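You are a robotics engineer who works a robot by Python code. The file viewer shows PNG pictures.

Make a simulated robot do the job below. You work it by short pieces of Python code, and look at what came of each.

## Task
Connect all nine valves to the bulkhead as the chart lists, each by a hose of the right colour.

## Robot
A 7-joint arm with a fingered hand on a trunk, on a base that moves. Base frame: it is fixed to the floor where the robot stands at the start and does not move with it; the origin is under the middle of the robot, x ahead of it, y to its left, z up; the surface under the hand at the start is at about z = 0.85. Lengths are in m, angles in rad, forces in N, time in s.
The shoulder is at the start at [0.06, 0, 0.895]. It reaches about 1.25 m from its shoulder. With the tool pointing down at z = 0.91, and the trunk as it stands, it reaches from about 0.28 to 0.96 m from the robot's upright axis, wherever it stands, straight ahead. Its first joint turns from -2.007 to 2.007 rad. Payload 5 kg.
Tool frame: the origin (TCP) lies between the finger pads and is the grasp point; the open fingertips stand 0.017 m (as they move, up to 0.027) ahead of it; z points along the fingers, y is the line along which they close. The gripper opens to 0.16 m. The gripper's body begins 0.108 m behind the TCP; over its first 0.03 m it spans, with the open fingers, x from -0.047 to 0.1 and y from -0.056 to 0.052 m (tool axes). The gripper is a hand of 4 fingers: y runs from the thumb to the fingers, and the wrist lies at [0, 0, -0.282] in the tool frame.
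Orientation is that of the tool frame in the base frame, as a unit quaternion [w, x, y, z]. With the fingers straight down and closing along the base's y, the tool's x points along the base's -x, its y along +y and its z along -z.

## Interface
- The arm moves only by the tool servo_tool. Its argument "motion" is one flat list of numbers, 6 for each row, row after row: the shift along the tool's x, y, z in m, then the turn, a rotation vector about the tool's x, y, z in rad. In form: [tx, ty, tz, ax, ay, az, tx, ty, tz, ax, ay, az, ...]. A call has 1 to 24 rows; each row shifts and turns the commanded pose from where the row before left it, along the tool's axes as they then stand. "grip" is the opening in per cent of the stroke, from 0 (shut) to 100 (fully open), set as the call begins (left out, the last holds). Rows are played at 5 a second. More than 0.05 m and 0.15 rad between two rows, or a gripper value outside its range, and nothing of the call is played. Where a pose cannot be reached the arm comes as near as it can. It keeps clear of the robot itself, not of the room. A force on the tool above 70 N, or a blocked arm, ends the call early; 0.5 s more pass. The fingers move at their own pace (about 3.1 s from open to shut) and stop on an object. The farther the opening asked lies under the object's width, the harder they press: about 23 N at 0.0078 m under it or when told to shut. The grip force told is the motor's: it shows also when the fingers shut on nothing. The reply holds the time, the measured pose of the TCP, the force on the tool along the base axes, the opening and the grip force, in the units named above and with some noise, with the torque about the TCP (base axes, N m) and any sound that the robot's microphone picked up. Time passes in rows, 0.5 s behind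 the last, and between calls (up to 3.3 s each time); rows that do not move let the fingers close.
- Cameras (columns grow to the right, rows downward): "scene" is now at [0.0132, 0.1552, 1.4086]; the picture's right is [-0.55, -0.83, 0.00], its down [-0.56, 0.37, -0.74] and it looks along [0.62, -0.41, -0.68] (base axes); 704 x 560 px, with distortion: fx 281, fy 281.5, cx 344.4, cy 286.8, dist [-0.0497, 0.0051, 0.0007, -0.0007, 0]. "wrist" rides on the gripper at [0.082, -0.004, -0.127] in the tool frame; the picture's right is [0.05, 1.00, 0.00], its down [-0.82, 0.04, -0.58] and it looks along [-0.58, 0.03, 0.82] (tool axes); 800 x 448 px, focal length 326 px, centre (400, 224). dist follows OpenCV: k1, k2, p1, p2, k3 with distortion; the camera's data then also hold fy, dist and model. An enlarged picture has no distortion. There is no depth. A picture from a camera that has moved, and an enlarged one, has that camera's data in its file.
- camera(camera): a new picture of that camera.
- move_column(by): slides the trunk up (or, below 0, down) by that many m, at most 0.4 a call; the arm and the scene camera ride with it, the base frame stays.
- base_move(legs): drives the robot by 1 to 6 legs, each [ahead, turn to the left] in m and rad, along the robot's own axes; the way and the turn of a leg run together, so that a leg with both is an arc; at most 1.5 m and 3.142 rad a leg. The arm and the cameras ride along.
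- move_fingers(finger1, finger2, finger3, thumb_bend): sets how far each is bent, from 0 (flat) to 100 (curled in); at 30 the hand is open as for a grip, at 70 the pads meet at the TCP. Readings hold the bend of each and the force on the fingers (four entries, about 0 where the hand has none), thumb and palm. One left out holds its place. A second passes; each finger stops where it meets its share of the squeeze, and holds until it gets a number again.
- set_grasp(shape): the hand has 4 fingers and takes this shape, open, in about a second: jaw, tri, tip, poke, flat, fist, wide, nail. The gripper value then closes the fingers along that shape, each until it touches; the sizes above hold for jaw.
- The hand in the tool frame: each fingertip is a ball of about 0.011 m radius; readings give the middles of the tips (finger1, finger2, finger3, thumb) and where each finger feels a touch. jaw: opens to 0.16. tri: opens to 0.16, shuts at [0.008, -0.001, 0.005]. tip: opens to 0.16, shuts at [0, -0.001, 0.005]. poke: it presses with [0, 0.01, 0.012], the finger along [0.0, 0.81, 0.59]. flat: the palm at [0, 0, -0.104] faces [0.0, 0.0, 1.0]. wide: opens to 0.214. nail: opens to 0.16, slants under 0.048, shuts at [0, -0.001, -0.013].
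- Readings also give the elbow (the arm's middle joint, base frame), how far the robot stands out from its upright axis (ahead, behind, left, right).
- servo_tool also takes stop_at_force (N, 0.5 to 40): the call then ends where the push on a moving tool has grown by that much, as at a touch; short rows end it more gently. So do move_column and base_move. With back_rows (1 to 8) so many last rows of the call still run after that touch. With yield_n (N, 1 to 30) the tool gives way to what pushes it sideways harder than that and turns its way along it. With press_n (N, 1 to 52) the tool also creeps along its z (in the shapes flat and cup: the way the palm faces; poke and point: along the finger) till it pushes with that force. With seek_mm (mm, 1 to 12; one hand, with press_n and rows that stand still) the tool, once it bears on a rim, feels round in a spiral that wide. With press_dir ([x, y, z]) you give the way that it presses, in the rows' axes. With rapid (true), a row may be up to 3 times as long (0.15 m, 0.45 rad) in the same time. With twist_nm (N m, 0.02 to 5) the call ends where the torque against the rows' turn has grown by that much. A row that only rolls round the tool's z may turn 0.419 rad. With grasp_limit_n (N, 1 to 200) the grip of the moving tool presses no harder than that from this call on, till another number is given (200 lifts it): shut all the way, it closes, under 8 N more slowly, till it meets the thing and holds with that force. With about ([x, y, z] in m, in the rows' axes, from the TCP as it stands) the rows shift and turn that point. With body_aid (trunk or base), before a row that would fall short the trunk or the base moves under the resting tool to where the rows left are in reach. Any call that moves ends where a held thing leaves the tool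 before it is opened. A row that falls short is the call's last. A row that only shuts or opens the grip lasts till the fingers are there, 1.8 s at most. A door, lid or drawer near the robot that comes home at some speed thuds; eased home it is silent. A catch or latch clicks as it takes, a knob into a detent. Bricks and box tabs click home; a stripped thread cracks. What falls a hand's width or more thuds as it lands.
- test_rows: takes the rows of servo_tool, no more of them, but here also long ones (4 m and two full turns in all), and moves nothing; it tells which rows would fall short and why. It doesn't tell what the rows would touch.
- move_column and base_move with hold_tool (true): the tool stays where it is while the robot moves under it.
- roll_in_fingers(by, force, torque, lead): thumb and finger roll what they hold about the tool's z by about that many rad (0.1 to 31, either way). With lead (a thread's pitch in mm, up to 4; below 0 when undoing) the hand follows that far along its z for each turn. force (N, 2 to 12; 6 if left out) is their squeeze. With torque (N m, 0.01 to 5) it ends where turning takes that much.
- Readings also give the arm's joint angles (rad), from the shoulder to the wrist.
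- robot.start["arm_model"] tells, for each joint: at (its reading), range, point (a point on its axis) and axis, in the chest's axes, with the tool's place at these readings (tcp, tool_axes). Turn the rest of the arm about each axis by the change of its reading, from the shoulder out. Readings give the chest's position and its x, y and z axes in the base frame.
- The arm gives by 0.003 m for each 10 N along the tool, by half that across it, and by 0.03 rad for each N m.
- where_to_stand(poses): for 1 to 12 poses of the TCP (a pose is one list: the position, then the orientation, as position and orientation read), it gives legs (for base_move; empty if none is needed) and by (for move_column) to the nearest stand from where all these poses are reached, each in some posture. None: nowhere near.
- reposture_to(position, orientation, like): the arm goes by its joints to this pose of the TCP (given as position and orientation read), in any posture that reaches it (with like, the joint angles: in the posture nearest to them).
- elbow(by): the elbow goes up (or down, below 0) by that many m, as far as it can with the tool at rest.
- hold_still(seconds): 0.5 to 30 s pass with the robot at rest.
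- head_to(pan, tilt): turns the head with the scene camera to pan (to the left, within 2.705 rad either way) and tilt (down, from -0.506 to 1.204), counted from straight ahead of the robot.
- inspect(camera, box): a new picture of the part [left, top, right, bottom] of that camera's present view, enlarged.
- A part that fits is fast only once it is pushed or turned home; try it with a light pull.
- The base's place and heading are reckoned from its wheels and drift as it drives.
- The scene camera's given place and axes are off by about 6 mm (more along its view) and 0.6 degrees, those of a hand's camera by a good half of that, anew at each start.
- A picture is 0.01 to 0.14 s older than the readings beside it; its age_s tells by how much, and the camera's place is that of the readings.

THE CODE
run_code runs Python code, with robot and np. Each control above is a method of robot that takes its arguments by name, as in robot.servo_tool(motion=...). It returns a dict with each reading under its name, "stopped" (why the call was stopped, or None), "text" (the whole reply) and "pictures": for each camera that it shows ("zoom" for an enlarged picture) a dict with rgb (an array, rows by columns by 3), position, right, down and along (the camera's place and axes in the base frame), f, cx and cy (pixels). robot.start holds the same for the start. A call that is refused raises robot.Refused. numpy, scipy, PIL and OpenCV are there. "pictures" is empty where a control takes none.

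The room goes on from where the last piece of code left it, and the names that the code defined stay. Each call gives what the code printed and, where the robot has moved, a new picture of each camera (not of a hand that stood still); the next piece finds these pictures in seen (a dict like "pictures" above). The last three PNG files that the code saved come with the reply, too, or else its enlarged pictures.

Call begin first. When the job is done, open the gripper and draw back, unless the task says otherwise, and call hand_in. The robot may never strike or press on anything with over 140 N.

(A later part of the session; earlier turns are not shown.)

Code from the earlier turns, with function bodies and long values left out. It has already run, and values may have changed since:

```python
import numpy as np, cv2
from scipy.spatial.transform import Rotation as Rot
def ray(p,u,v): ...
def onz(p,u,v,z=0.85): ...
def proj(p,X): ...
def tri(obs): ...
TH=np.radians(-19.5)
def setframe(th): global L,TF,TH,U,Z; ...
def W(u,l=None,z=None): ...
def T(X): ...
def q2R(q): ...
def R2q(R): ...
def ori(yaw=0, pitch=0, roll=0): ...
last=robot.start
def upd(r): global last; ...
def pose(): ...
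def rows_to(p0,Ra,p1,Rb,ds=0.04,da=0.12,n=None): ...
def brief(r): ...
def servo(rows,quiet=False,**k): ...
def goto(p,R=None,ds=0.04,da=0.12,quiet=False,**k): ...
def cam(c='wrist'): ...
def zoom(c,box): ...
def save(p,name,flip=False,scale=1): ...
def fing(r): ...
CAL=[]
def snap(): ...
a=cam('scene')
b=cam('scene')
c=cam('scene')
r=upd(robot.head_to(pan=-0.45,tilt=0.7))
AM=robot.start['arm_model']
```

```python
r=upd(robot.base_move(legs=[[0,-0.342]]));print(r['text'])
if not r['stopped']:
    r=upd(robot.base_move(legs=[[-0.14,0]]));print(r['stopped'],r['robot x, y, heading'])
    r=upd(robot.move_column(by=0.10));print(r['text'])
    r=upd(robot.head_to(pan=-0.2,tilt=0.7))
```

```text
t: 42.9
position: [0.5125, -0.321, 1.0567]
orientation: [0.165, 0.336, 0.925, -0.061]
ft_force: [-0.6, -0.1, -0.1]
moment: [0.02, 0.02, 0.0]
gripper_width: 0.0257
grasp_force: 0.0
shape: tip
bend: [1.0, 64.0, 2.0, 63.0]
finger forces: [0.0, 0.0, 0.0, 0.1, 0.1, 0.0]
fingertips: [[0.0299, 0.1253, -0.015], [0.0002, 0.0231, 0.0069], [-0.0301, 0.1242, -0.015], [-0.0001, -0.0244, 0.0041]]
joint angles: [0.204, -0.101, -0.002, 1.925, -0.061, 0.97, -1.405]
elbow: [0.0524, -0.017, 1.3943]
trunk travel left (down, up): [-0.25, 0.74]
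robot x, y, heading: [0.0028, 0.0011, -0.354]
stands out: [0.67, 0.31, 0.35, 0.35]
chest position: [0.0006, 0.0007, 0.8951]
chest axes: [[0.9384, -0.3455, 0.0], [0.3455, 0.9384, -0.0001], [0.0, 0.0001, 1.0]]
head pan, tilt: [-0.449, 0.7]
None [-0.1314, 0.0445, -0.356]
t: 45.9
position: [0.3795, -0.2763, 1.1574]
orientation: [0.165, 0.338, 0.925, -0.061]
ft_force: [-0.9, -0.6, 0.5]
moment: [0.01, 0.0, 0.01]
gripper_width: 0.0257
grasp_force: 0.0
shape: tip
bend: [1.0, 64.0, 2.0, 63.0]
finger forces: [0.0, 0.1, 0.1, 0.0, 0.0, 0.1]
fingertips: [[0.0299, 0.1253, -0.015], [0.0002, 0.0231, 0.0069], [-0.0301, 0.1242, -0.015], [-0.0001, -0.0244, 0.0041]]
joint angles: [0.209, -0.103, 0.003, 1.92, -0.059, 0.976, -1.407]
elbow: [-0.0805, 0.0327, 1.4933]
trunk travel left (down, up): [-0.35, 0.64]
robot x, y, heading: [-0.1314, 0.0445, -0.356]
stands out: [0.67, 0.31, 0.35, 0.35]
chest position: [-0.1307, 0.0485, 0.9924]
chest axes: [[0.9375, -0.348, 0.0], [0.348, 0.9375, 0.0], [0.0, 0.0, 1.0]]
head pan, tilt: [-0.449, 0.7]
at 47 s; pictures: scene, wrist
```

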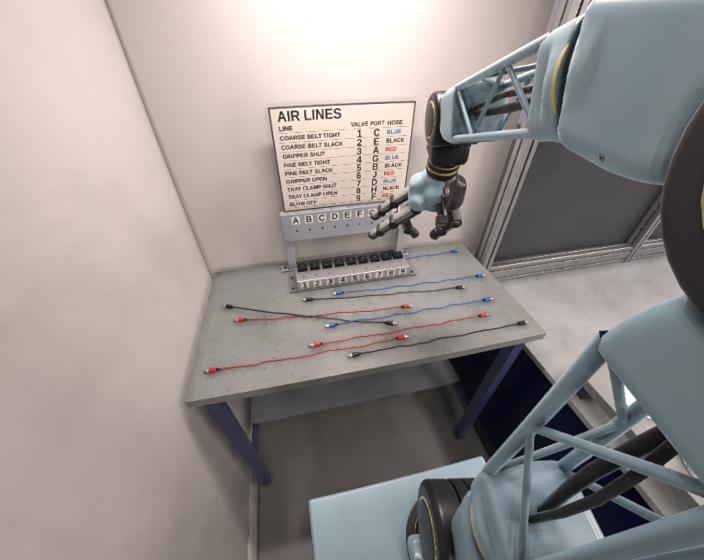

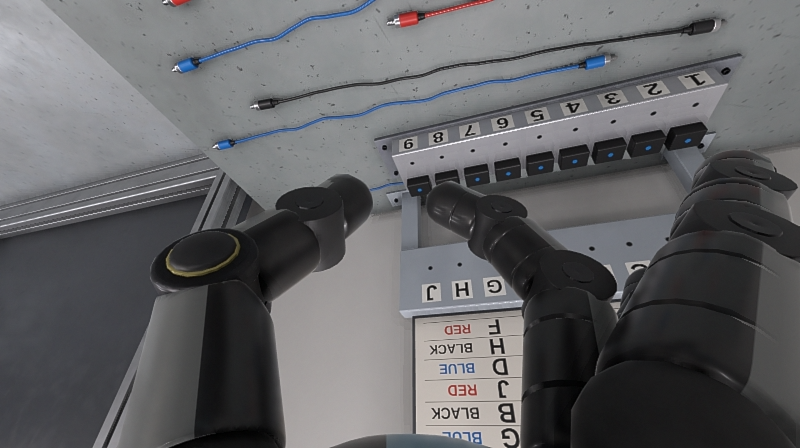

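```python
S2=seen['scene'];Sz=[zoom('scene',b) for b in ([190,260,380,410],[360,230,550,380])]
CAL=[]
for (u,l,z,yaw,pit,rol) in [(0.58,-0.10,1.08,0,15,0),(0.62,-0.10,0.99,0,30,0),(0.62,0.0,0.99,0,40,0),(0.62,0.10,0.99,0,30,0),(0.58,0.12,1.02,-30,25,0),(0.62,0.05,1.10,0,5,0),(0.62,0.0,1.12,0,-8,0),(0.58,-0.10,1.02,30,25,0),(0.55,0.0,1.0,0,50,0)]:
    r=goto(W(u,l,z),ori(yaw,pit,rol))
    if 'out of reach' in r['text']:print(r['text'])
    CAL.append(snap())
im=np.vstack([np.hstack([cv2.resize(CAL[3*j+i]['rgb'][::-1,::-1].copy(),(533,298)) for i in range(3)]) for j in range(3)]);save(im,'a.png')
save(Sz[0],'b.png');save(Sz[1],'c.png')
```

```text
t 48.3 T [ 0.5785 -0.0986  1.0802] F [-0.1  0.6  0.4] M [ 0.01 -0.06  0.02] w 0.0257 gf 0.1 stop None
t 49.8 T [ 0.6203 -0.1003  0.9917] F [-0.1  0.7 -0.7] M [-0.04 -0.   -0.04] w 0.0257 gf 0.0 stop None
t 51.2 T [0.6204 0.0004 0.9906] F [ 0.2  0.2 -0.4] M [-0.03  0.01  0.01] w 0.0257 gf 0.1 stop None
t 52.8 T [0.6207 0.097  0.9903] F [0.3 0.1 0.4] M [0.04 0.01 0.01] w 0.0257 gf 0.1 stop None
t 54.7 T [0.5815 0.1206 1.0201] F [ 0.4 -0.4 -0.3] M [0.01 0.01 0.  ] w 0.0257 gf 0.0 stop None
t 56.8 T [0.6195 0.0511 1.1014] F [-0.1  0.3 -0.6] M [-0.03 -0.05  0.02] w 0.0257 gf 0.1 stop None
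t 58.1 T [0.616  0.0013 1.1182] F [0.1 0.8 0.4] M [-0.03  0.01 -0.01] w 0.0257 gf 0.1 stop None
t 60.4 T [ 0.5808 -0.1008  1.0225] F [-0.6 -0.1 -0.2] M [-0.02 -0.03 -0.03] w 0.0257 gf 0.0 stop None
t 62.4 T [ 0.5556 -0.0193  1.0029] F [-0.6  0.2 -0.1] M [-0.02 -0.01 -0.01] w 0.0257 gf 0.0 stop None
t: 62.4
position: [0.5173, -0.2037, 1.0029]
orientation: [0.381, 0.106, 0.917, -0.053]
ft_force: [-0.5, 0.4, -0.1]
moment: [-0.02, 0.0, -0.01]
gripper_width: 0.0257
grasp_force: 0.0
shape: tip
bend: [1.0, 64.0, 2.0, 63.0]
finger forces: [0.0, 0.0, 0.0, 0.0, 0.0, 0.0]
fingertips: [[0.0299, 0.1253, -0.015], [0.0002, 0.0231, 0.0069], [-0.0301, 0.1242, -0.015], [-0.0001, -0.0244, 0.0041]]
joint angles: [0.382, 0.066, 0.323, 2.272, 1.307, 0.103, -3.03]
elbow: [-0.0114, -0.0107, 1.4902]
out of reach, approached as far as the arm can: row 5 (row 5: joint 7 at its end (1 is at the shoulder); short by 0.003 m and 0.017 rad)
joints allow a turn about the tool's z of: [6.109, 0.0]
trunk travel left (down, up): [-0.35, 0.64]
robot x, y, heading: [-0.1314, 0.0445, -0.356]
stands out: [0.722, 0.31, 0.35, 0.35]
chest position: [-0.1295, 0.0477, 0.9957]
chest axes: [[0.9375, -0.3481, -0.0001], [0.3481, 0.9375, 0.0], [0.0001, -0.0001, 1.0]]
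head pan, tilt: [-0.201, 0.7]
at 63 s; pictures: scene, wrist, a.png, b.png, c.png
```

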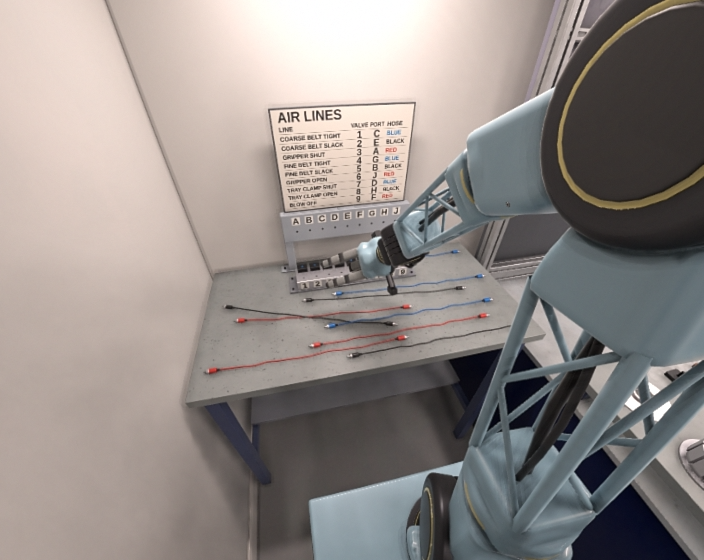

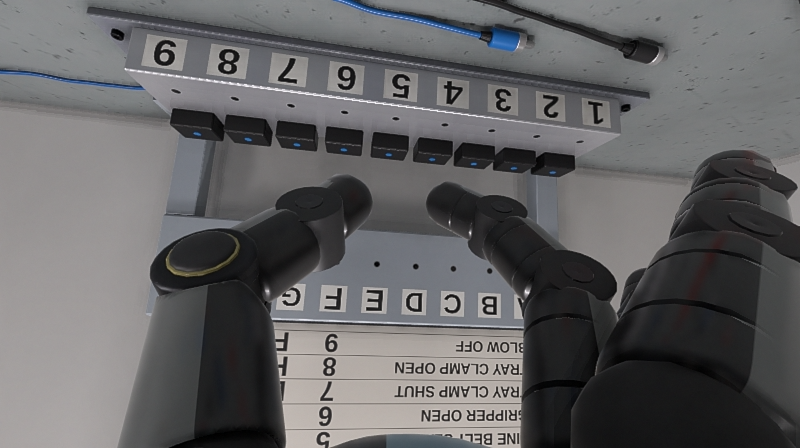

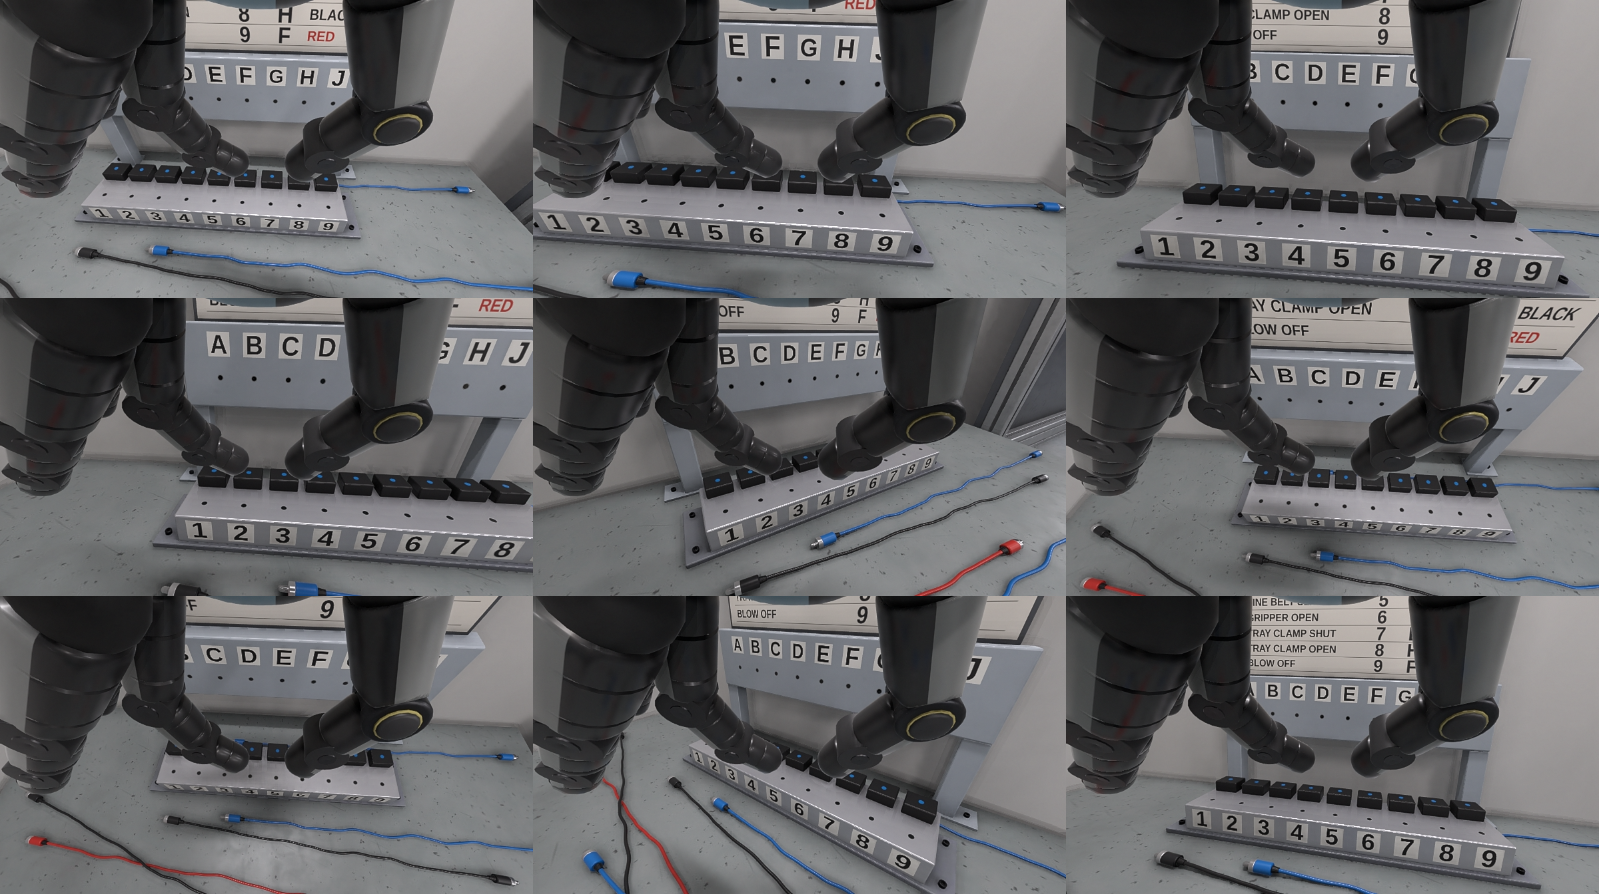

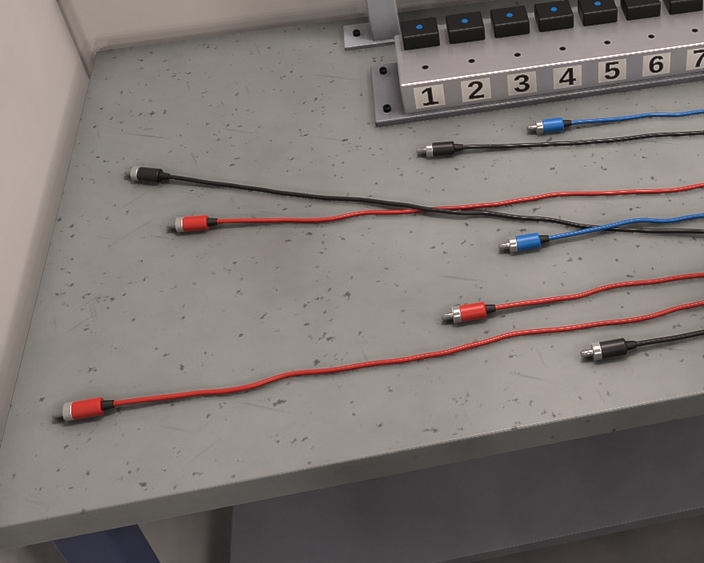

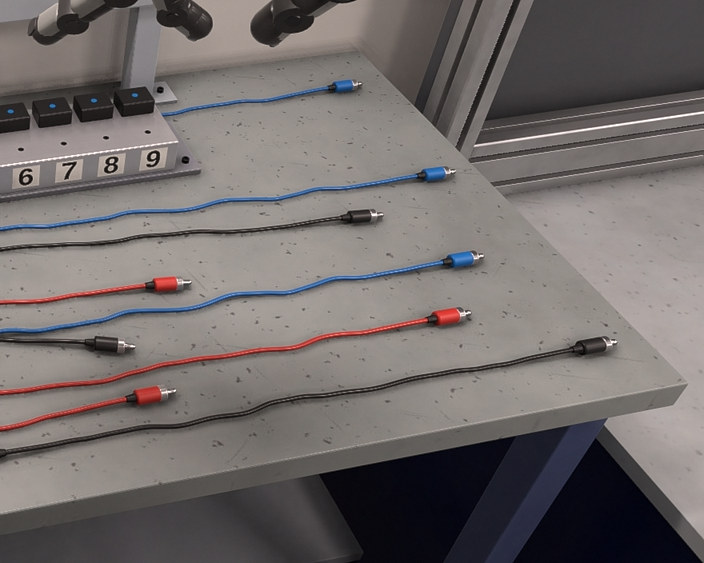

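```python
from scipy.optimize import least_squares
from scipy import ndimage as ndi
def blobs(p,amin=6,amax=200):
    g=p['rgb'].astype(float).mean(2)
    bg=ndi.median_filter(g,size=21)
    m=(g<0.55*bg)&(bg>70)
    lab,n=ndi.label(m);out=[]
    for i,sl in enumerate(ndi.find_objects(lab)):
        mm=lab[sl]==i+1;A=mm.sum()
        if A<amin or A>amax:continue
        h,w=mm.shape
        if A<0.5*h*w or max(h,w)>18:continue
        y0,y1,x0,x1=sl[0].start-3,sl[0].stop+3,sl[1].start-3,sl[1].stop+3
        if min(y0,x0)<0 or y1>g.shape[0] or x1>g.shape[1]:continue
        pt=g[y0:y1,x0:x1];ring=np.r_[pt[0],pt[-1],pt[:,0],pt[:,-1]]
        b=np.median(ring)
        if ring.std()>0.12*b:continue
        wgt=np.clip((b-pt)/b-0.12,0,0.45)
        yy,xx=np.mgrid[y0:y1,x0:x1]
        out.append(((wgt*xx).sum()/wgt.sum(),(wgt*yy).sum()/wgt.sum(),A))
    return np.array(out)
V0=np.array([W(0.672,0.170-0.045*i,0.907) for i in range(9)]);B0=np.array([W(0.765,0.170-0.045*i,1.036) for i in range(9)])
ims=[]
for p in CAL:
    p['bl']=blobs(p);im=p['rgb'].copy()
    for x,y,A in p['bl']:cv2.circle(im,(int(round(x)),int(round(y))),7,(0,255,0),1)
    for x,y in proj(p,np.r_[V0,B0]):cv2.drawMarker(im,(int(round(x)),int(round(y))),(255,0,0),0,8,1)
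    ims.append(im)
save(np.vstack([np.hstack(ims[0:2]),np.hstack(ims[3:5]),np.hstack([ims[5],ims[7]])]),'a.png')
for p in CAL:
    Rc=np.stack([p['right'],p['down'],p['along']],1)
    print(p['tR'].T@(p['position']-p['tp']),Rot.from_matrix(p['tR'].T@Rc).as_rotvec(),p['f'])
```

```text
[ 0.0826 -0.004  -0.1281] [-0.4897 -0.4677  1.4683] 326.4
[ 0.0825 -0.005  -0.129 ] [-0.4884 -0.4643  1.4698] 326.4
[ 0.0827 -0.0054 -0.1283] [-0.4908 -0.467   1.4675] 326.4
[ 0.082  -0.0044 -0.1279] [-0.4893 -0.4641  1.4671] 326.4
[ 0.0813 -0.0059 -0.1296] [-0.4898 -0.4647  1.468 ] 326.4
[ 0.0836 -0.0048 -0.1274] [-0.4897 -0.4691  1.4681] 326.4
[ 0.0823 -0.0031 -0.1279] [-0.4885 -0.4659  1.4661] 326.4
[ 0.0828 -0.0055 -0.1295] [-0.4889 -0.4658  1.467 ] 326.4
[ 0.0802 -0.0048 -0.1301] [-0.4887 -0.4647  1.4674] 326.4
at 63 s; pictures: a.png
```

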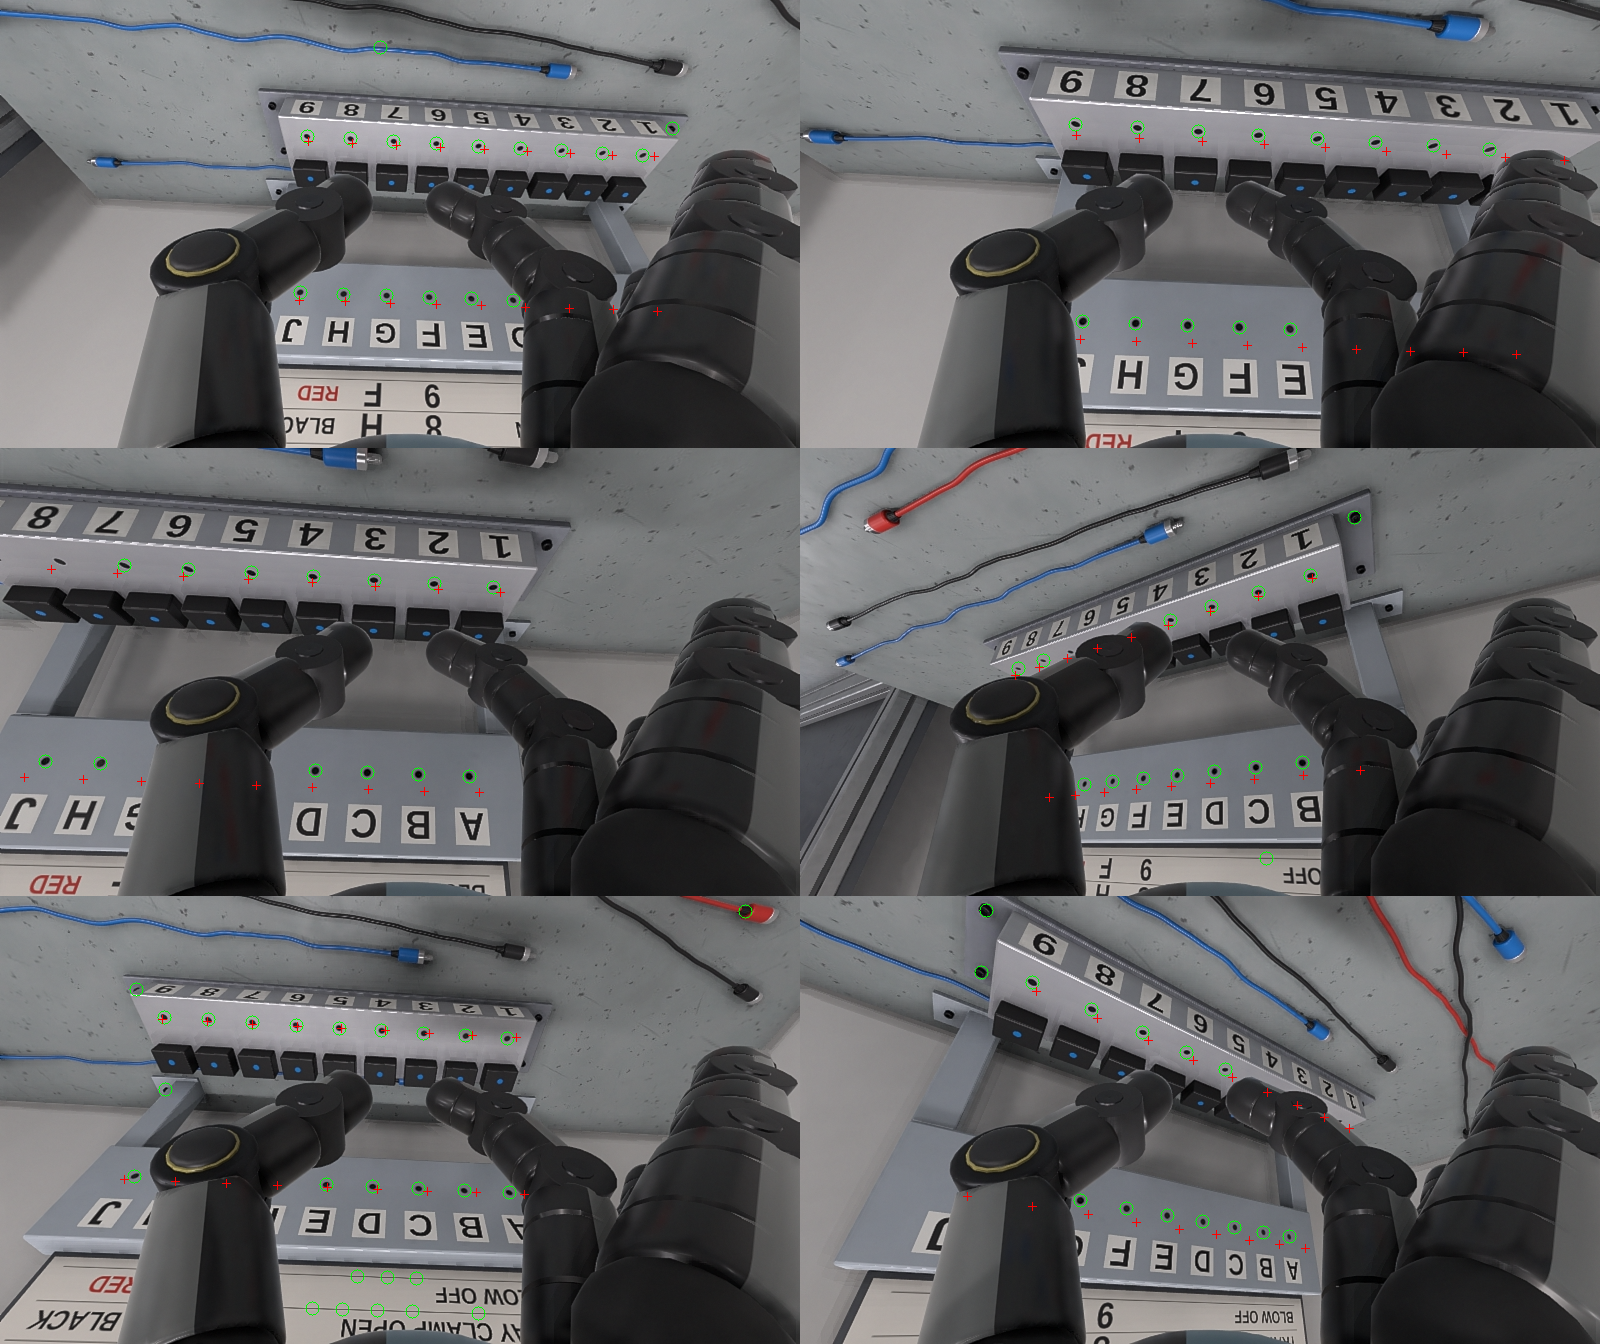

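```python
def camR(p):
    R=np.stack([p['right'],p['down'],p['along']],1);u,_,vt=np.linalg.svd(R);return u@vt
CT=np.mean([p['tR'].T@(p['position']-p['tp']) for p in CAL],0);CR=Rot.from_matrix([p['tR'].T@camR(p) for p in CAL]).mean().as_matrix()
def holes(x):
    l=np.array([-np.sin(x[6]),np.cos(x[6]),0])
    return np.r_[[x[0:3]-(i-4)*x[7]*l for i in range(9)],[x[3:6]-(i-4)*x[8]*l for i in range(9)]]
def cpose(p,x,mode):
    if mode==0:o,R=p['position'],camR(p)
    else:o,R=p['tp']+p['tR']@CT,p['tR']@CR
    return o+R@x[9:12],R@Rot.from_rotvec(x[12:15]).as_matrix()
def pj(p,x,mode,H):
    o,R=cpose(p,x,mode);c=(H-o)@R
    return c[:,:2]/c[:,2:]*p['f']+[p['cx'],p['cy']]
def match(x,mode,th):
    H=holes(x);ob=[]
    for k,p in enumerate(CAL):
        uv=pj(p,x,mode,H)
        for j in range(18):
            d=np.linalg.norm(p['bl'][:,:2]-uv[j],axis=1)
            if d.min()<th:ob.append((k,j,p['bl'][d.argmin(),:2]))
    return ob
def res(x,mode,ob):
    H=holes(x);uv=[pj(p,x,mode,H) for p in CAL]
    return np.r_[np.concatenate([uv[k][j]-b for k,j,b in ob]),x[9:12]/0.01,x[12:15]/0.02]
XS={}
for mode in (0,1):
    x=np.r_[W(0.675,-0.013,0.903),W(0.778,-0.013,1.027),TH,0.044,0.044,np.zeros(6)]
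    for th in (13,8,4):
        ob=match(x,mode,th);o=least_squares(res,x,args=(mode,ob),loss='soft_l1',x_scale=0.01);x=o.x
    rr=o.fun[:-6].reshape(-1,2)
    print(mode,len(ob),'rms',rr.std(),T(x[:3]),T(x[3:6]),np.degrees(x[6]),x[7:9],x[9:12],np.degrees(x[12:15]))
    for k in range(len(CAL)):
        m=[i for i,q in enumerate(ob) if q[0]==k];print('  ',k,len(m),rr[m].mean(0).round(2),rr[m].std(0).round(2))
    XS[mode]=x
for i in range(4):
    r=upd(robot.hold_still(seconds=0.5));p=cam('wrist');print(r['position'],r['orientation'],p['position'],p['along'])
```

```text
0 121 rms 0.7282190566404152 [ 0.6788 -0.0116  0.8982] [ 0.783  -0.0134  1.0231] -20.2961094506361 [0.0452 0.0452] [-0.0001  0.0032 -0.0004] [-0.0007  0.1426  0.127 ]
   0 15 [0.15 0.13] [0.1  0.13]
   1 13 [-0.17  0.94] [0.38 0.31]
   2 13 [-0.53 -0.  ] [0.11 0.19]
   3 13 [-0.34 -0.62] [0.27 0.21]
   4 13 [ 0.22 -0.08] [0.24 0.39]
   5 15 [1.75 0.27] [0.46 0.18]
   6 14 [-0.87 -0.31] [0.73 0.35]
   7 12 [1.1  0.29] [0.24 0.15]
   8 13 [-0.42 -0.66] [0.27 0.13]
1 121 rms 0.6207577674372308 [ 0.6801 -0.0112  0.8948] [ 0.7832 -0.0132  1.0203] -20.325899754461645 [0.045  0.0451] [-0.0002 -0.0028  0.0024] [-0.6744  0.2441  0.1576]
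   0 15 [ 0.42 -0.05] [0.41 0.17]
   1 13 [0.01 0.74] [0.41 0.17]
   2 13 [-1.28 -0.58] [0.5  0.23]
   3 13 [ 0.39 -0.78] [0.25 0.46]
   4 13 [-0.44  0.5 ] [0.3  0.26]
   5 15 [ 0.79 -0.2 ] [0.33 0.17]
   6 14 [0.52 0.1 ] [0.18 0.25]
   7 12 [-0.18  0.  ] [0.25 0.42]
   8 13 [-0.53  0.25] [0.3  0.24]
[0.5174, -0.2036, 1.0028] [0.381, 0.105, 0.917, -0.053] [ 0.3717 -0.173   1.0375] [ 0.9644 -0.2038 -0.1684]
[0.5174, -0.2036, 1.0028] [0.381, 0.105, 0.917, -0.053] [ 0.3717 -0.173   1.0375] [ 0.9644 -0.2038 -0.1685]
[0.5174, -0.2036, 1.0028] [0.381, 0.105, 0.917, -0.053] [ 0.3717 -0.1731  1.0375] [ 0.9644 -0.2038 -0.1685]
[0.5174, -0.2036, 1.0028] [0.381, 0.105, 0.917, -0.053] [ 0.3717 -0.173   1.0375] [ 0.9644 -0.2038 -0.1684]
at 65 s; pictures: scene, wrist
```

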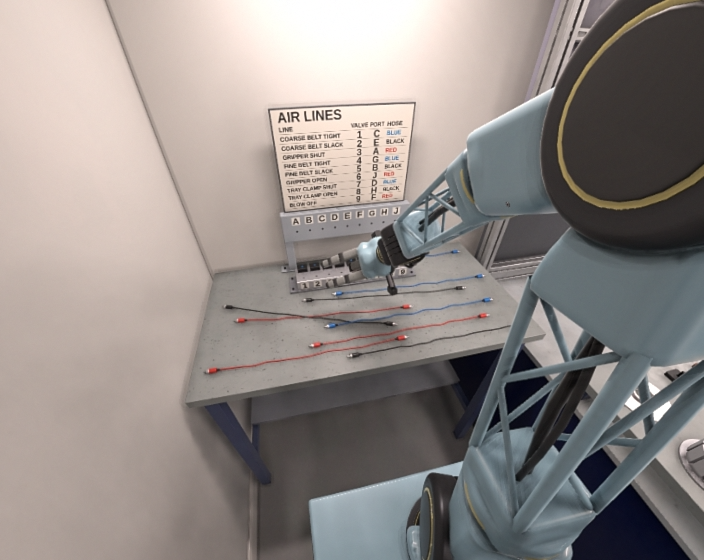

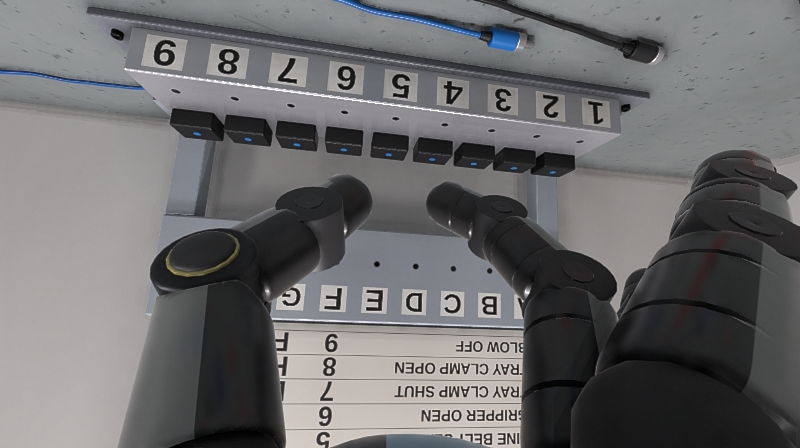

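```python
XC=(XS[0]+XS[1])/2
setframe(XC[6])
xm=XS[0].copy();xm[7:9]=0.045
HOLE=holes(xm);VH=HOLE[:9];BH=HOLE[9:]
print(T(VH),T(BH))
def fixcam(p,mode=0):
    o,R=cpose(p,XS[mode],mode);q=dict(p);q.update(position=o,right=R[:,0],down=R[:,1],along=R[:,2]);return q
a=fixcam(CAL[5]);b=fixcam(CAL[2]);c=fixcam(CAL[7])
def crop(p,box,k=4):
    return cv2.resize(p['rgb'][box[1]:box[3],box[0]:box[2]],None,fx=k,fy=k,interpolation=cv2.INTER_CUBIC)
def box_edges(lo,hi):
    E=[]
    for i in range(3):
        for s1 in (0,1):
            for s2 in (0,1):
                p=np.array(lo,float);j,k=[m for m in range(3) if m!=i]
                p[j]=(lo,hi)[s1][j];p[k]=(lo,hi)[s2][k];q=p.copy();q[i]=hi[i];E.append((p,q))
    return E
def overlay(p,edges,box,k=3,col=(0,255,0)):
    im=crop(p,box,k)
    for e0,e1 in edges:
        uv=(proj(p,np.array([W(e0),W(e1)]))-box[:2]+0.5)*k-0.5
        if np.abs(uv).max()<1e4:cv2.line(im,tuple(np.round(uv[0]).astype(int).tolist()),tuple(np.round(uv[1]).astype(int).tolist()),col,1)
    return im
v9=T(VH[8]);v1=T(VH[0]);bJ=T(BH[8]);bA=T(BH[0])
E=box_edges(v9+[0.024,-0.018,0],v9+[0.05,0.018,0.016])+box_edges([v9[0]-0.02,v9[1]-0.025,0.854],[v9[0]+0.05,v1[1]+0.025,v9[2]])+box_edges(bJ+[0,-0.05,-0.04],bA+[0.02,0.05,0.07])
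save(np.vstack([overlay(a,E,np.array([0,60,400,260]),3),overlay(b,E,np.array([0,20,400,220]),3)]),'a.png');save(overlay(c,E,np.array([0,0,560,448]),2),'b.png')
# finger geometry in tool frame
pt=dict(position=CT,right=CR[:,0],down=CR[:,1],along=CR[:,2],f=326.4,cx=400,cy=224)
def onx(u,v,x):
    o,d=ray(pt,u,v);return o+d*(x-o[0])/d[0]
print('thumb tip',onx(346,200,0),'DIP',onx(309,202,0.011),'MCP',onx(202,253,0.014))
print('f2 tip',onx(450,205,0),'DIP',onx(502,206,0.011),'PIP',onx(572,270,0.012))
print(proj(pt,np.array(last['fingertips'])))
```

```text
[[ 0.6788  0.178   0.8982]
 [ 0.6788  0.133   0.8982]
 [ 0.6789  0.088   0.8982]
 [ 0.6789  0.043   0.8982]
 [ 0.6789 -0.002   0.8982]
 [ 0.6789 -0.047   0.8982]
 [ 0.6789 -0.092   0.8982]
 [ 0.6789 -0.137   0.8982]
 [ 0.6789 -0.182   0.8982]] [[ 0.7831  0.1777  1.0231]
 [ 0.7831  0.1327  1.0231]
 [ 0.7831  0.0877  1.0231]
 [ 0.7831  0.0427  1.0231]
 [ 0.7831 -0.0023  1.0231]
 [ 0.7831 -0.0473  1.0231]
 [ 0.7831 -0.0923  1.0231]
 [ 0.7831 -0.1373  1.0231]
 [ 0.7832 -0.1823  1.0231]]
thumb tip [ 0.     -0.0267  0.0062] DIP [ 0.011  -0.0384 -0.0146] MCP [ 0.014  -0.0624 -0.0517]
f2 tip [0.     0.0236 0.0058] DIP [ 0.011   0.0421 -0.0111] PIP [ 0.012   0.0546 -0.0507]
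[[727.8839 179.3805]
 [448.7977 203.4631]
 [649.3153 287.9777]
 [350.1451 202.7199]]
at 65 s; pictures: a.png, b.png
```

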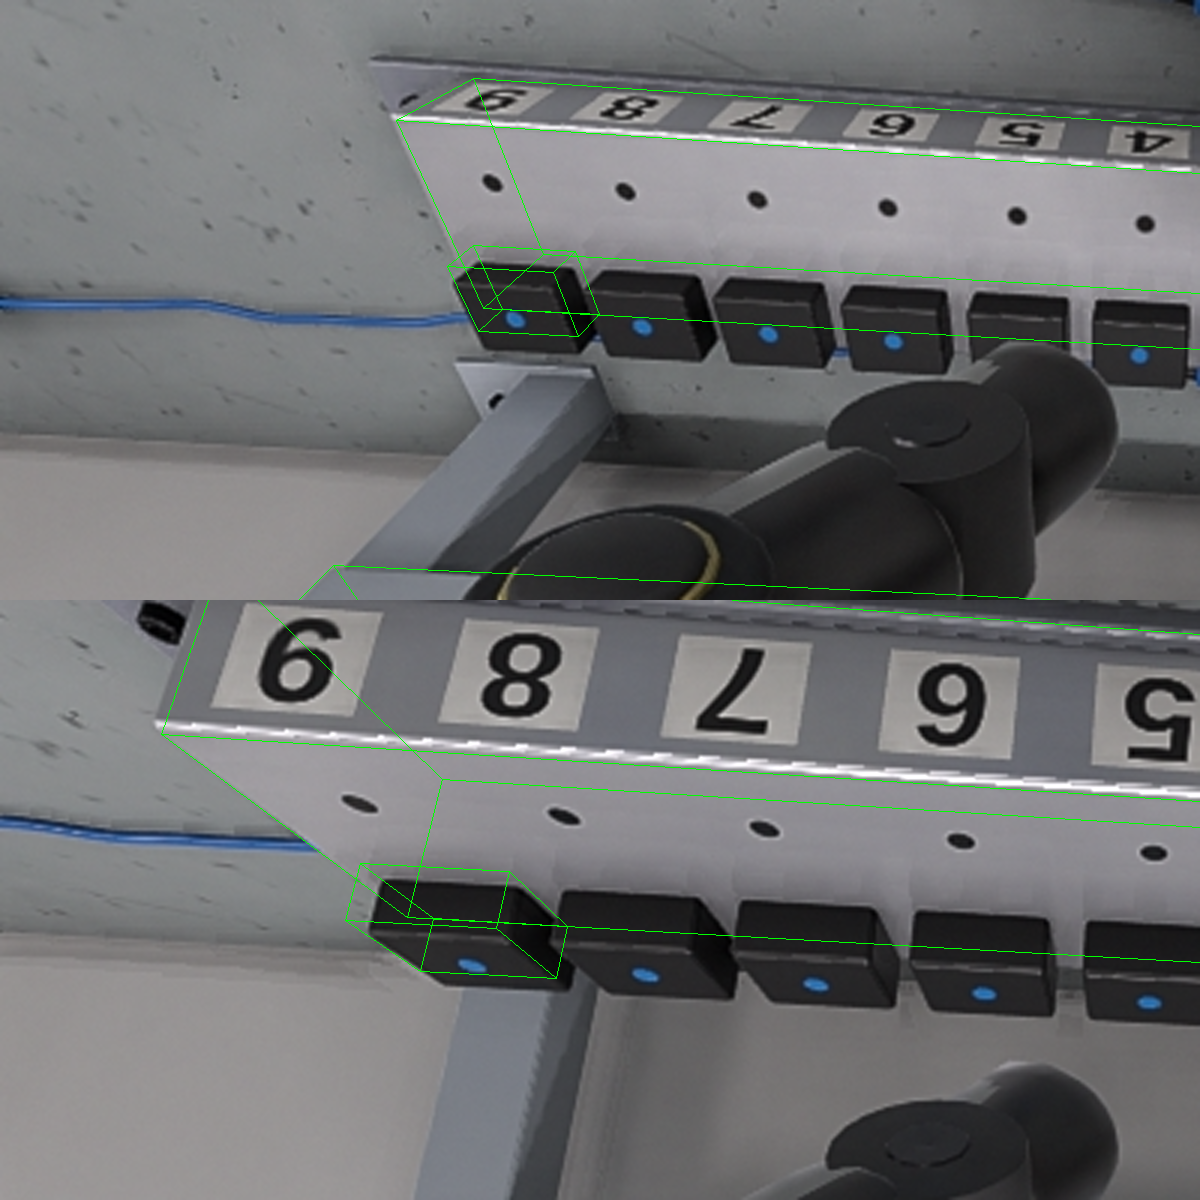

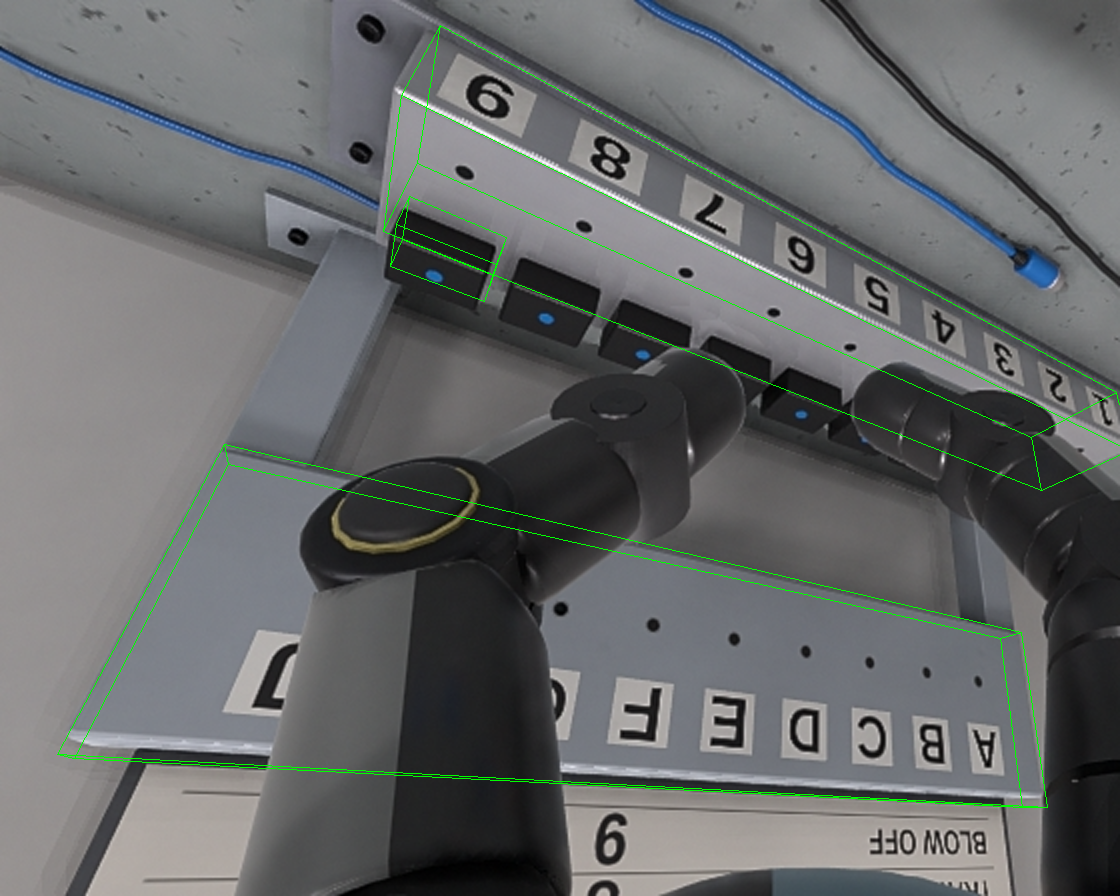

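```python
Q0=np.array(AM['at']);JP=np.array(AM['point']);JA=np.array(AM['axis']);JA/=np.linalg.norm(JA,axis=1)[:,None];JR=np.array(AM['range'])
TA=np.array(AM['tool_axes']).T;TP=np.array(AM['tcp'])
def fk(q,chest=None):
    R=np.eye(3);t=np.zeros(3);pts=[];axs=[]
    for i in range(7):
        pts.append(R@JP[i]+t);axs.append(R@JA[i])
        Ri=Rot.from_rotvec(JA[i]*(q[i]-Q0[i])).as_matrix()
        t=t+R@(JP[i]-Ri@JP[i]);R=R@Ri
    C=np.array(last['chest axes']).T;c=np.array(last['chest position']).copy()
    if chest is not None:c[2]=chest
    return C@(R@TP+t)+c,C@R@TA,np.array(pts)@C.T+c,np.array(axs)@C.T
def ik(p,R,q,chest=None,q3=0.0,it=60):
    q=np.array(q,float)
    for _ in range(it):
        pp,RR,P,A=fk(q,chest)
        e=np.r_[p-pp,0.3*Rot.from_matrix(R@RR.T).as_rotvec(),0.1*(q3-q[2])]
        if np.linalg.norm(e)<1e-5:break
        J=np.vstack([np.cross(A,pp-P).T,0.3*A.T,0.1*np.eye(7)[2]])
        dq=J.T@np.linalg.solve(J@J.T+1e-5*np.eye(7),e);q+=dq*min(1,0.4/np.abs(dq).max())
    if q[5]<0:q[4]+=np.pi;q[5]*=-1;q[6]+=np.pi
    q=(q+np.pi)%(2*np.pi)-np.pi
    return q,np.linalg.norm(e[:6])
print(fk(last['joint angles'])[0],last['position'])
ALPHA=np.radians(44);PC=np.array([0,0,0.005])
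def frame_for(a,n,alpha=None,roll=0):
    # a: plug axis (to the stem); n: direction from the hand's side across the plug (down at pick-up)
    al=ALPHA if alpha is None else alpha
    a=np.array(a,float);a/=np.linalg.norm(a);n=np.array(n,float);n-=a*(n@a);n/=np.linalg.norm(n)
    z=np.cos(al)*a+np.sin(al)*n;x=np.sin(al)*a-np.cos(al)*n;y=np.cross(z,x)
    R=np.stack([x,y,z],1)
    return Rot.from_rotvec(a*np.radians(roll)).as_matrix()@R   # roll>0 moves +y toward n
def pickR(a,roll=-4,alpha=None): return frame_for(a,-Z,alpha,roll)
PL={'blue1L':(0,548,127),'black1L':(0,440,150),'black2L':(0,147,176),'red1L':(0,192,224),'blue2L':(0,524,243),'red2L':(0,469,313),'red3L':(0,86,409),'black3L':(0,610,350),
'blue1R':(1,437,175),'black1R':(1,362,217),'black2R':(1,108,345),'red1R':(1,165,285),'blue2R':(1,462,260),'red2R':(1,450,317),'red3R':(1,152,395),'black3R':(1,593,346),'blue3R':(1,345,87)}
print(pickR(L)[:,1]@Z)
qn=[0.1,0.2,0,1.8,0,0.8,0]
for ch in (0.85,):
  for k,(i,u,v) in PL.items():
    P=onz(Sz[i],u,v,0.858);R=pickR(L if k[-1]=='L' else -L);q,e=ik(P,R,qn,ch);print(k,T(P).round(3),q.round(2),round(e,4))
for ch in (0.75,0.85,0.95):
  for i in (0,8):
    q,e=ik(VH[i]+0.02*Z,frame_for(-Z,W(np.cos(-.2),np.sin(-.2),0)),qn,ch);print(ch,'V',i,q.round(2),round(e,4))
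    q,e=ik(BH[i]-0.02*U,frame_for(U,-Z),qn,ch);print(ch,'B',i,q.round(2),round(e,4))
```

```text
[ 0.5181 -0.2042  1.0054] [0.5174, -0.2036, 1.0028]
0.06975647374412532
blue1L [0.617 0.061 0.858] [ 0.2   0.52 -0.    1.62  0.84  1.28 -0.6 ] 0.0
black1L [0.606 0.167 0.858] [ 0.05  0.47 -0.    1.69  0.9   1.16 -0.54] 0.0
black2L [0.624 0.433 0.858] [-0.32  0.57  0.    1.53  0.96  0.95 -0.26] 0.0
red1L [0.554 0.388 0.858] [-0.29  0.43  0.    1.77  1.02  0.92 -0.38] 0.0
blue2L [0.475 0.109 0.858] [ 0.17  0.26 -0.    2.02  0.9   1.16 -0.71] 0.0
red2L [0.41  0.164 0.858] [ 0.08  0.14  0.    2.19  0.95  1.08 -0.7 ] 0.0
red3L [0.379 0.449 0.858] [-0.51  0.19 -0.    2.12  1.18  0.71 -0.42] 0.0
black3L [0.353 0.062 0.858] [ 0.32  0.08  0.    2.27  0.84  1.21 -0.84] 0.0
blue1R [ 0.608 -0.494  0.858] [ 0.39  0.63  0.    1.42 -0.93  1.02 -3.08] 0.0
black1R [ 0.561 -0.381  0.858] [ 0.27  0.48  0.    1.68 -0.96  1.04 -2.9 ] 0.0
black2R [ 0.446 -0.075  0.858] [-0.23  0.27 -0.    2.01 -0.8   1.28 -2.53] 0.0
red1R [ 0.508 -0.151  0.858] [-0.09  0.35  0.    1.89 -0.86  1.22 -2.64] 0.0
blue2R [ 0.483 -0.442  0.858] [ 0.39  0.39  0.    1.83 -1.03  0.93 -2.91] 0.0
red2R [ 0.417 -0.387  0.858] [ 0.35  0.25 -0.    2.04 -1.06  0.92 -2.81] 0.0
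red3R [ 0.386 -0.092  0.858] [-0.23  0.16 -0.    2.16 -0.82  1.25 -2.5 ] 0.0
black3R [ 0.361 -0.489  0.858] [ 0.56  0.24 -0.    2.05 -1.14  0.77 -2.91] 0.0
blue3R [ 0.784 -0.484  0.858] [ 0.31  1.06  0.    0.61 -0.81  1.33  2.95] 0.0
0.75 V 0 [-0.37  0.23  0.    1.67 -0.65  0.67 -0.61] 0.0
0.75 B 0 [-0.27  0.32 -0.    1.32 -0.29  0.73  1.98] 0.0
0.75 V 8 [ 0.25  0.18 -0.    1.72  0.07  0.47 -1.67] 0.0
0.75 B 8 [0.28 0.33 0.   1.32 0.3  0.74 1.15] 0.0
0.85 V 0 [-0.37  0.29 -0.    1.81 -0.85  0.52 -0.36] 0.0
0.85 B 0 [-0.27  0.34  0.    1.51 -0.39  0.54  2.1 ] 0.0
0.85 V 8 [ 0.25  0.25 -0.    1.86  0.13  0.26 -1.73] 0.0
0.85 B 8 [0.28 0.34 0.   1.51 0.39 0.54 1.03] 0.0
0.95 V 0 [-0.37  0.39  0.    1.9  -1.19  0.41  0.02] 0.0
0.95 B 0 [-0.27  0.4  -0.    1.65 -0.58  0.36  2.31] 0.0
0.95 V 8 [ 0.25  0.36  0.    1.96  0.53  0.07 -2.13] 0.0
0.95 B 8 [ 0.28  0.4  -0.    1.65  0.58  0.37  0.82] 0.0
at 65 s; pictures: none, as the robot has not moved
```

```python
def jr(r):
    print('  q',np.round(r['joint angles'],2),[l for l in r['text'].split('\n') if any(w in l for w in('reach','sound','heard','click','thud','left the','slip'))])
r=goto(W(0.52,-0.15,1.12),ori(0,10));jr(r)
r=upd(robot.move_column(by=-0.14,hold_tool=True));brief(r);jr(r);print(r['chest position'])
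Pg=onz(Sz[1],462,260,0.858);a=-L
R=pickR(a,-5)
r=goto(Pg+0.10*Z-R@PC,R);jr(r)
r=goto(Pg+0.04*Z-R@PC,R);jr(r)
```

```text
t 67.5 T [ 0.5203 -0.1499  1.1209] F [ 0.9 -0.  -0.9] M [0.03 0.02 0.01] w 0.0257 gf 0.1 stop None
  q [ 0.25  0.15 -0.02  1.7   0.05  1.13 -1.85] []
t 70.3 T [ 0.5208 -0.149   1.1208] F [-0.1 -0.5 -0.1] M [-0.04  0.   -0.03] w 0.0257 gf 0.0 stop None
  q [ 0.22  0.14 -0.06  1.4   0.06  1.44 -1.84] []
[-0.1302, 0.0478, 0.855]
t 73.8 T [ 0.4871 -0.4083  0.9781] F [-0.3 -0.5  0.4] M [ 0.03 -0.05  0.03] w 0.0257 gf 0.1 stop None
  q [ 0.45  0.3   0.12  1.64 -0.82  1.18 -3.02] ["out of reach, approached as far as the arm can: row 15 (row 15: the arm would meet the robot's body; short by 0.014 m and 0.087 rad)"]
t 74.8 T [ 0.4826 -0.4362  0.9009] F [-0.8  0.7  0. ] M [-0.02  0.    0.  ] w 0.0257 gf 0.1 stop None
  q [ 0.45  0.36  0.08  1.78 -1.    1.01 -2.98] []
at 75 s; pictures: scene, wrist
```

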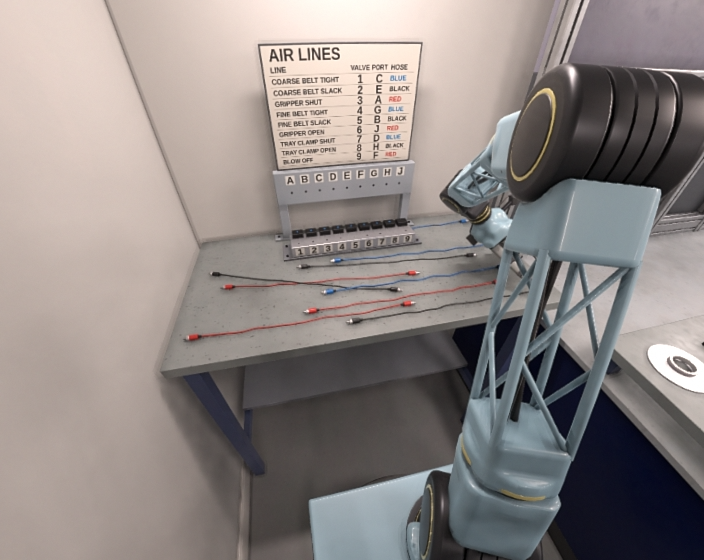

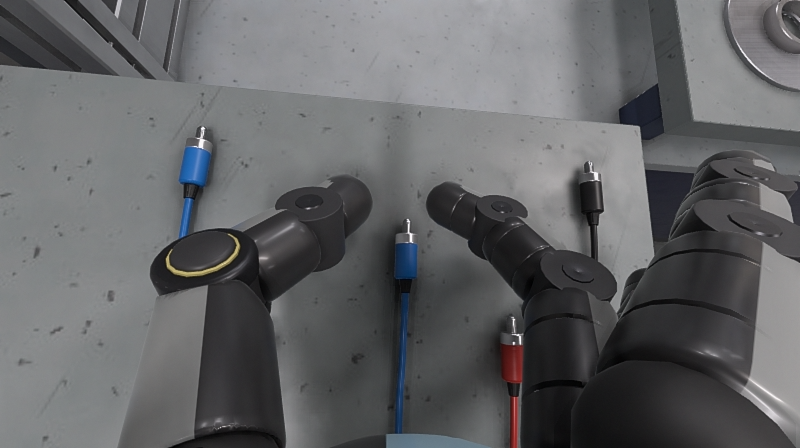

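```python
def wzoom(cx,cy,w=134):
    h=w*448/800
    x0=np.clip(cx-w/2,0,800-w);y0=np.clip(cy-h/2,0,448-h)
    p=zoom('wrist',[round(x0),round(y0),round(x0)+w,round(y0)+round(h)])
    p['tp'],p['tR']=pose();return p
r=upd(robot.hold_still(seconds=0.5))
pz=wzoom(406,258,170);print({k:v for k,v in pz.items() if k!='rgb'});save(pz,'a.png',scale=2)
pw=snap()
```

```text
{'position': array([ 0.3285, -0.5505,  1.0487]), 'right': array([-0.9411,  0.315 ,  0.1229]), 'down': array([ 0.2912,  0.9397, -0.1791]), 'along': array([-0.1718, -0.1327, -0.9761]), 'f': 1536.2, 'cx': 371.8, 'cy': 66.4, 'age_s': 0.113, 'tp': array([ 0.3015, -0.5765,  0.9007]), 'tR': array([[-0.1876, -0.9332, -0.3063],
       [-0.6735,  0.3492, -0.6515],
       [ 0.715 ,  0.0841, -0.694 ]])}
at 76 s; pictures: scene, wrist, a.png
```

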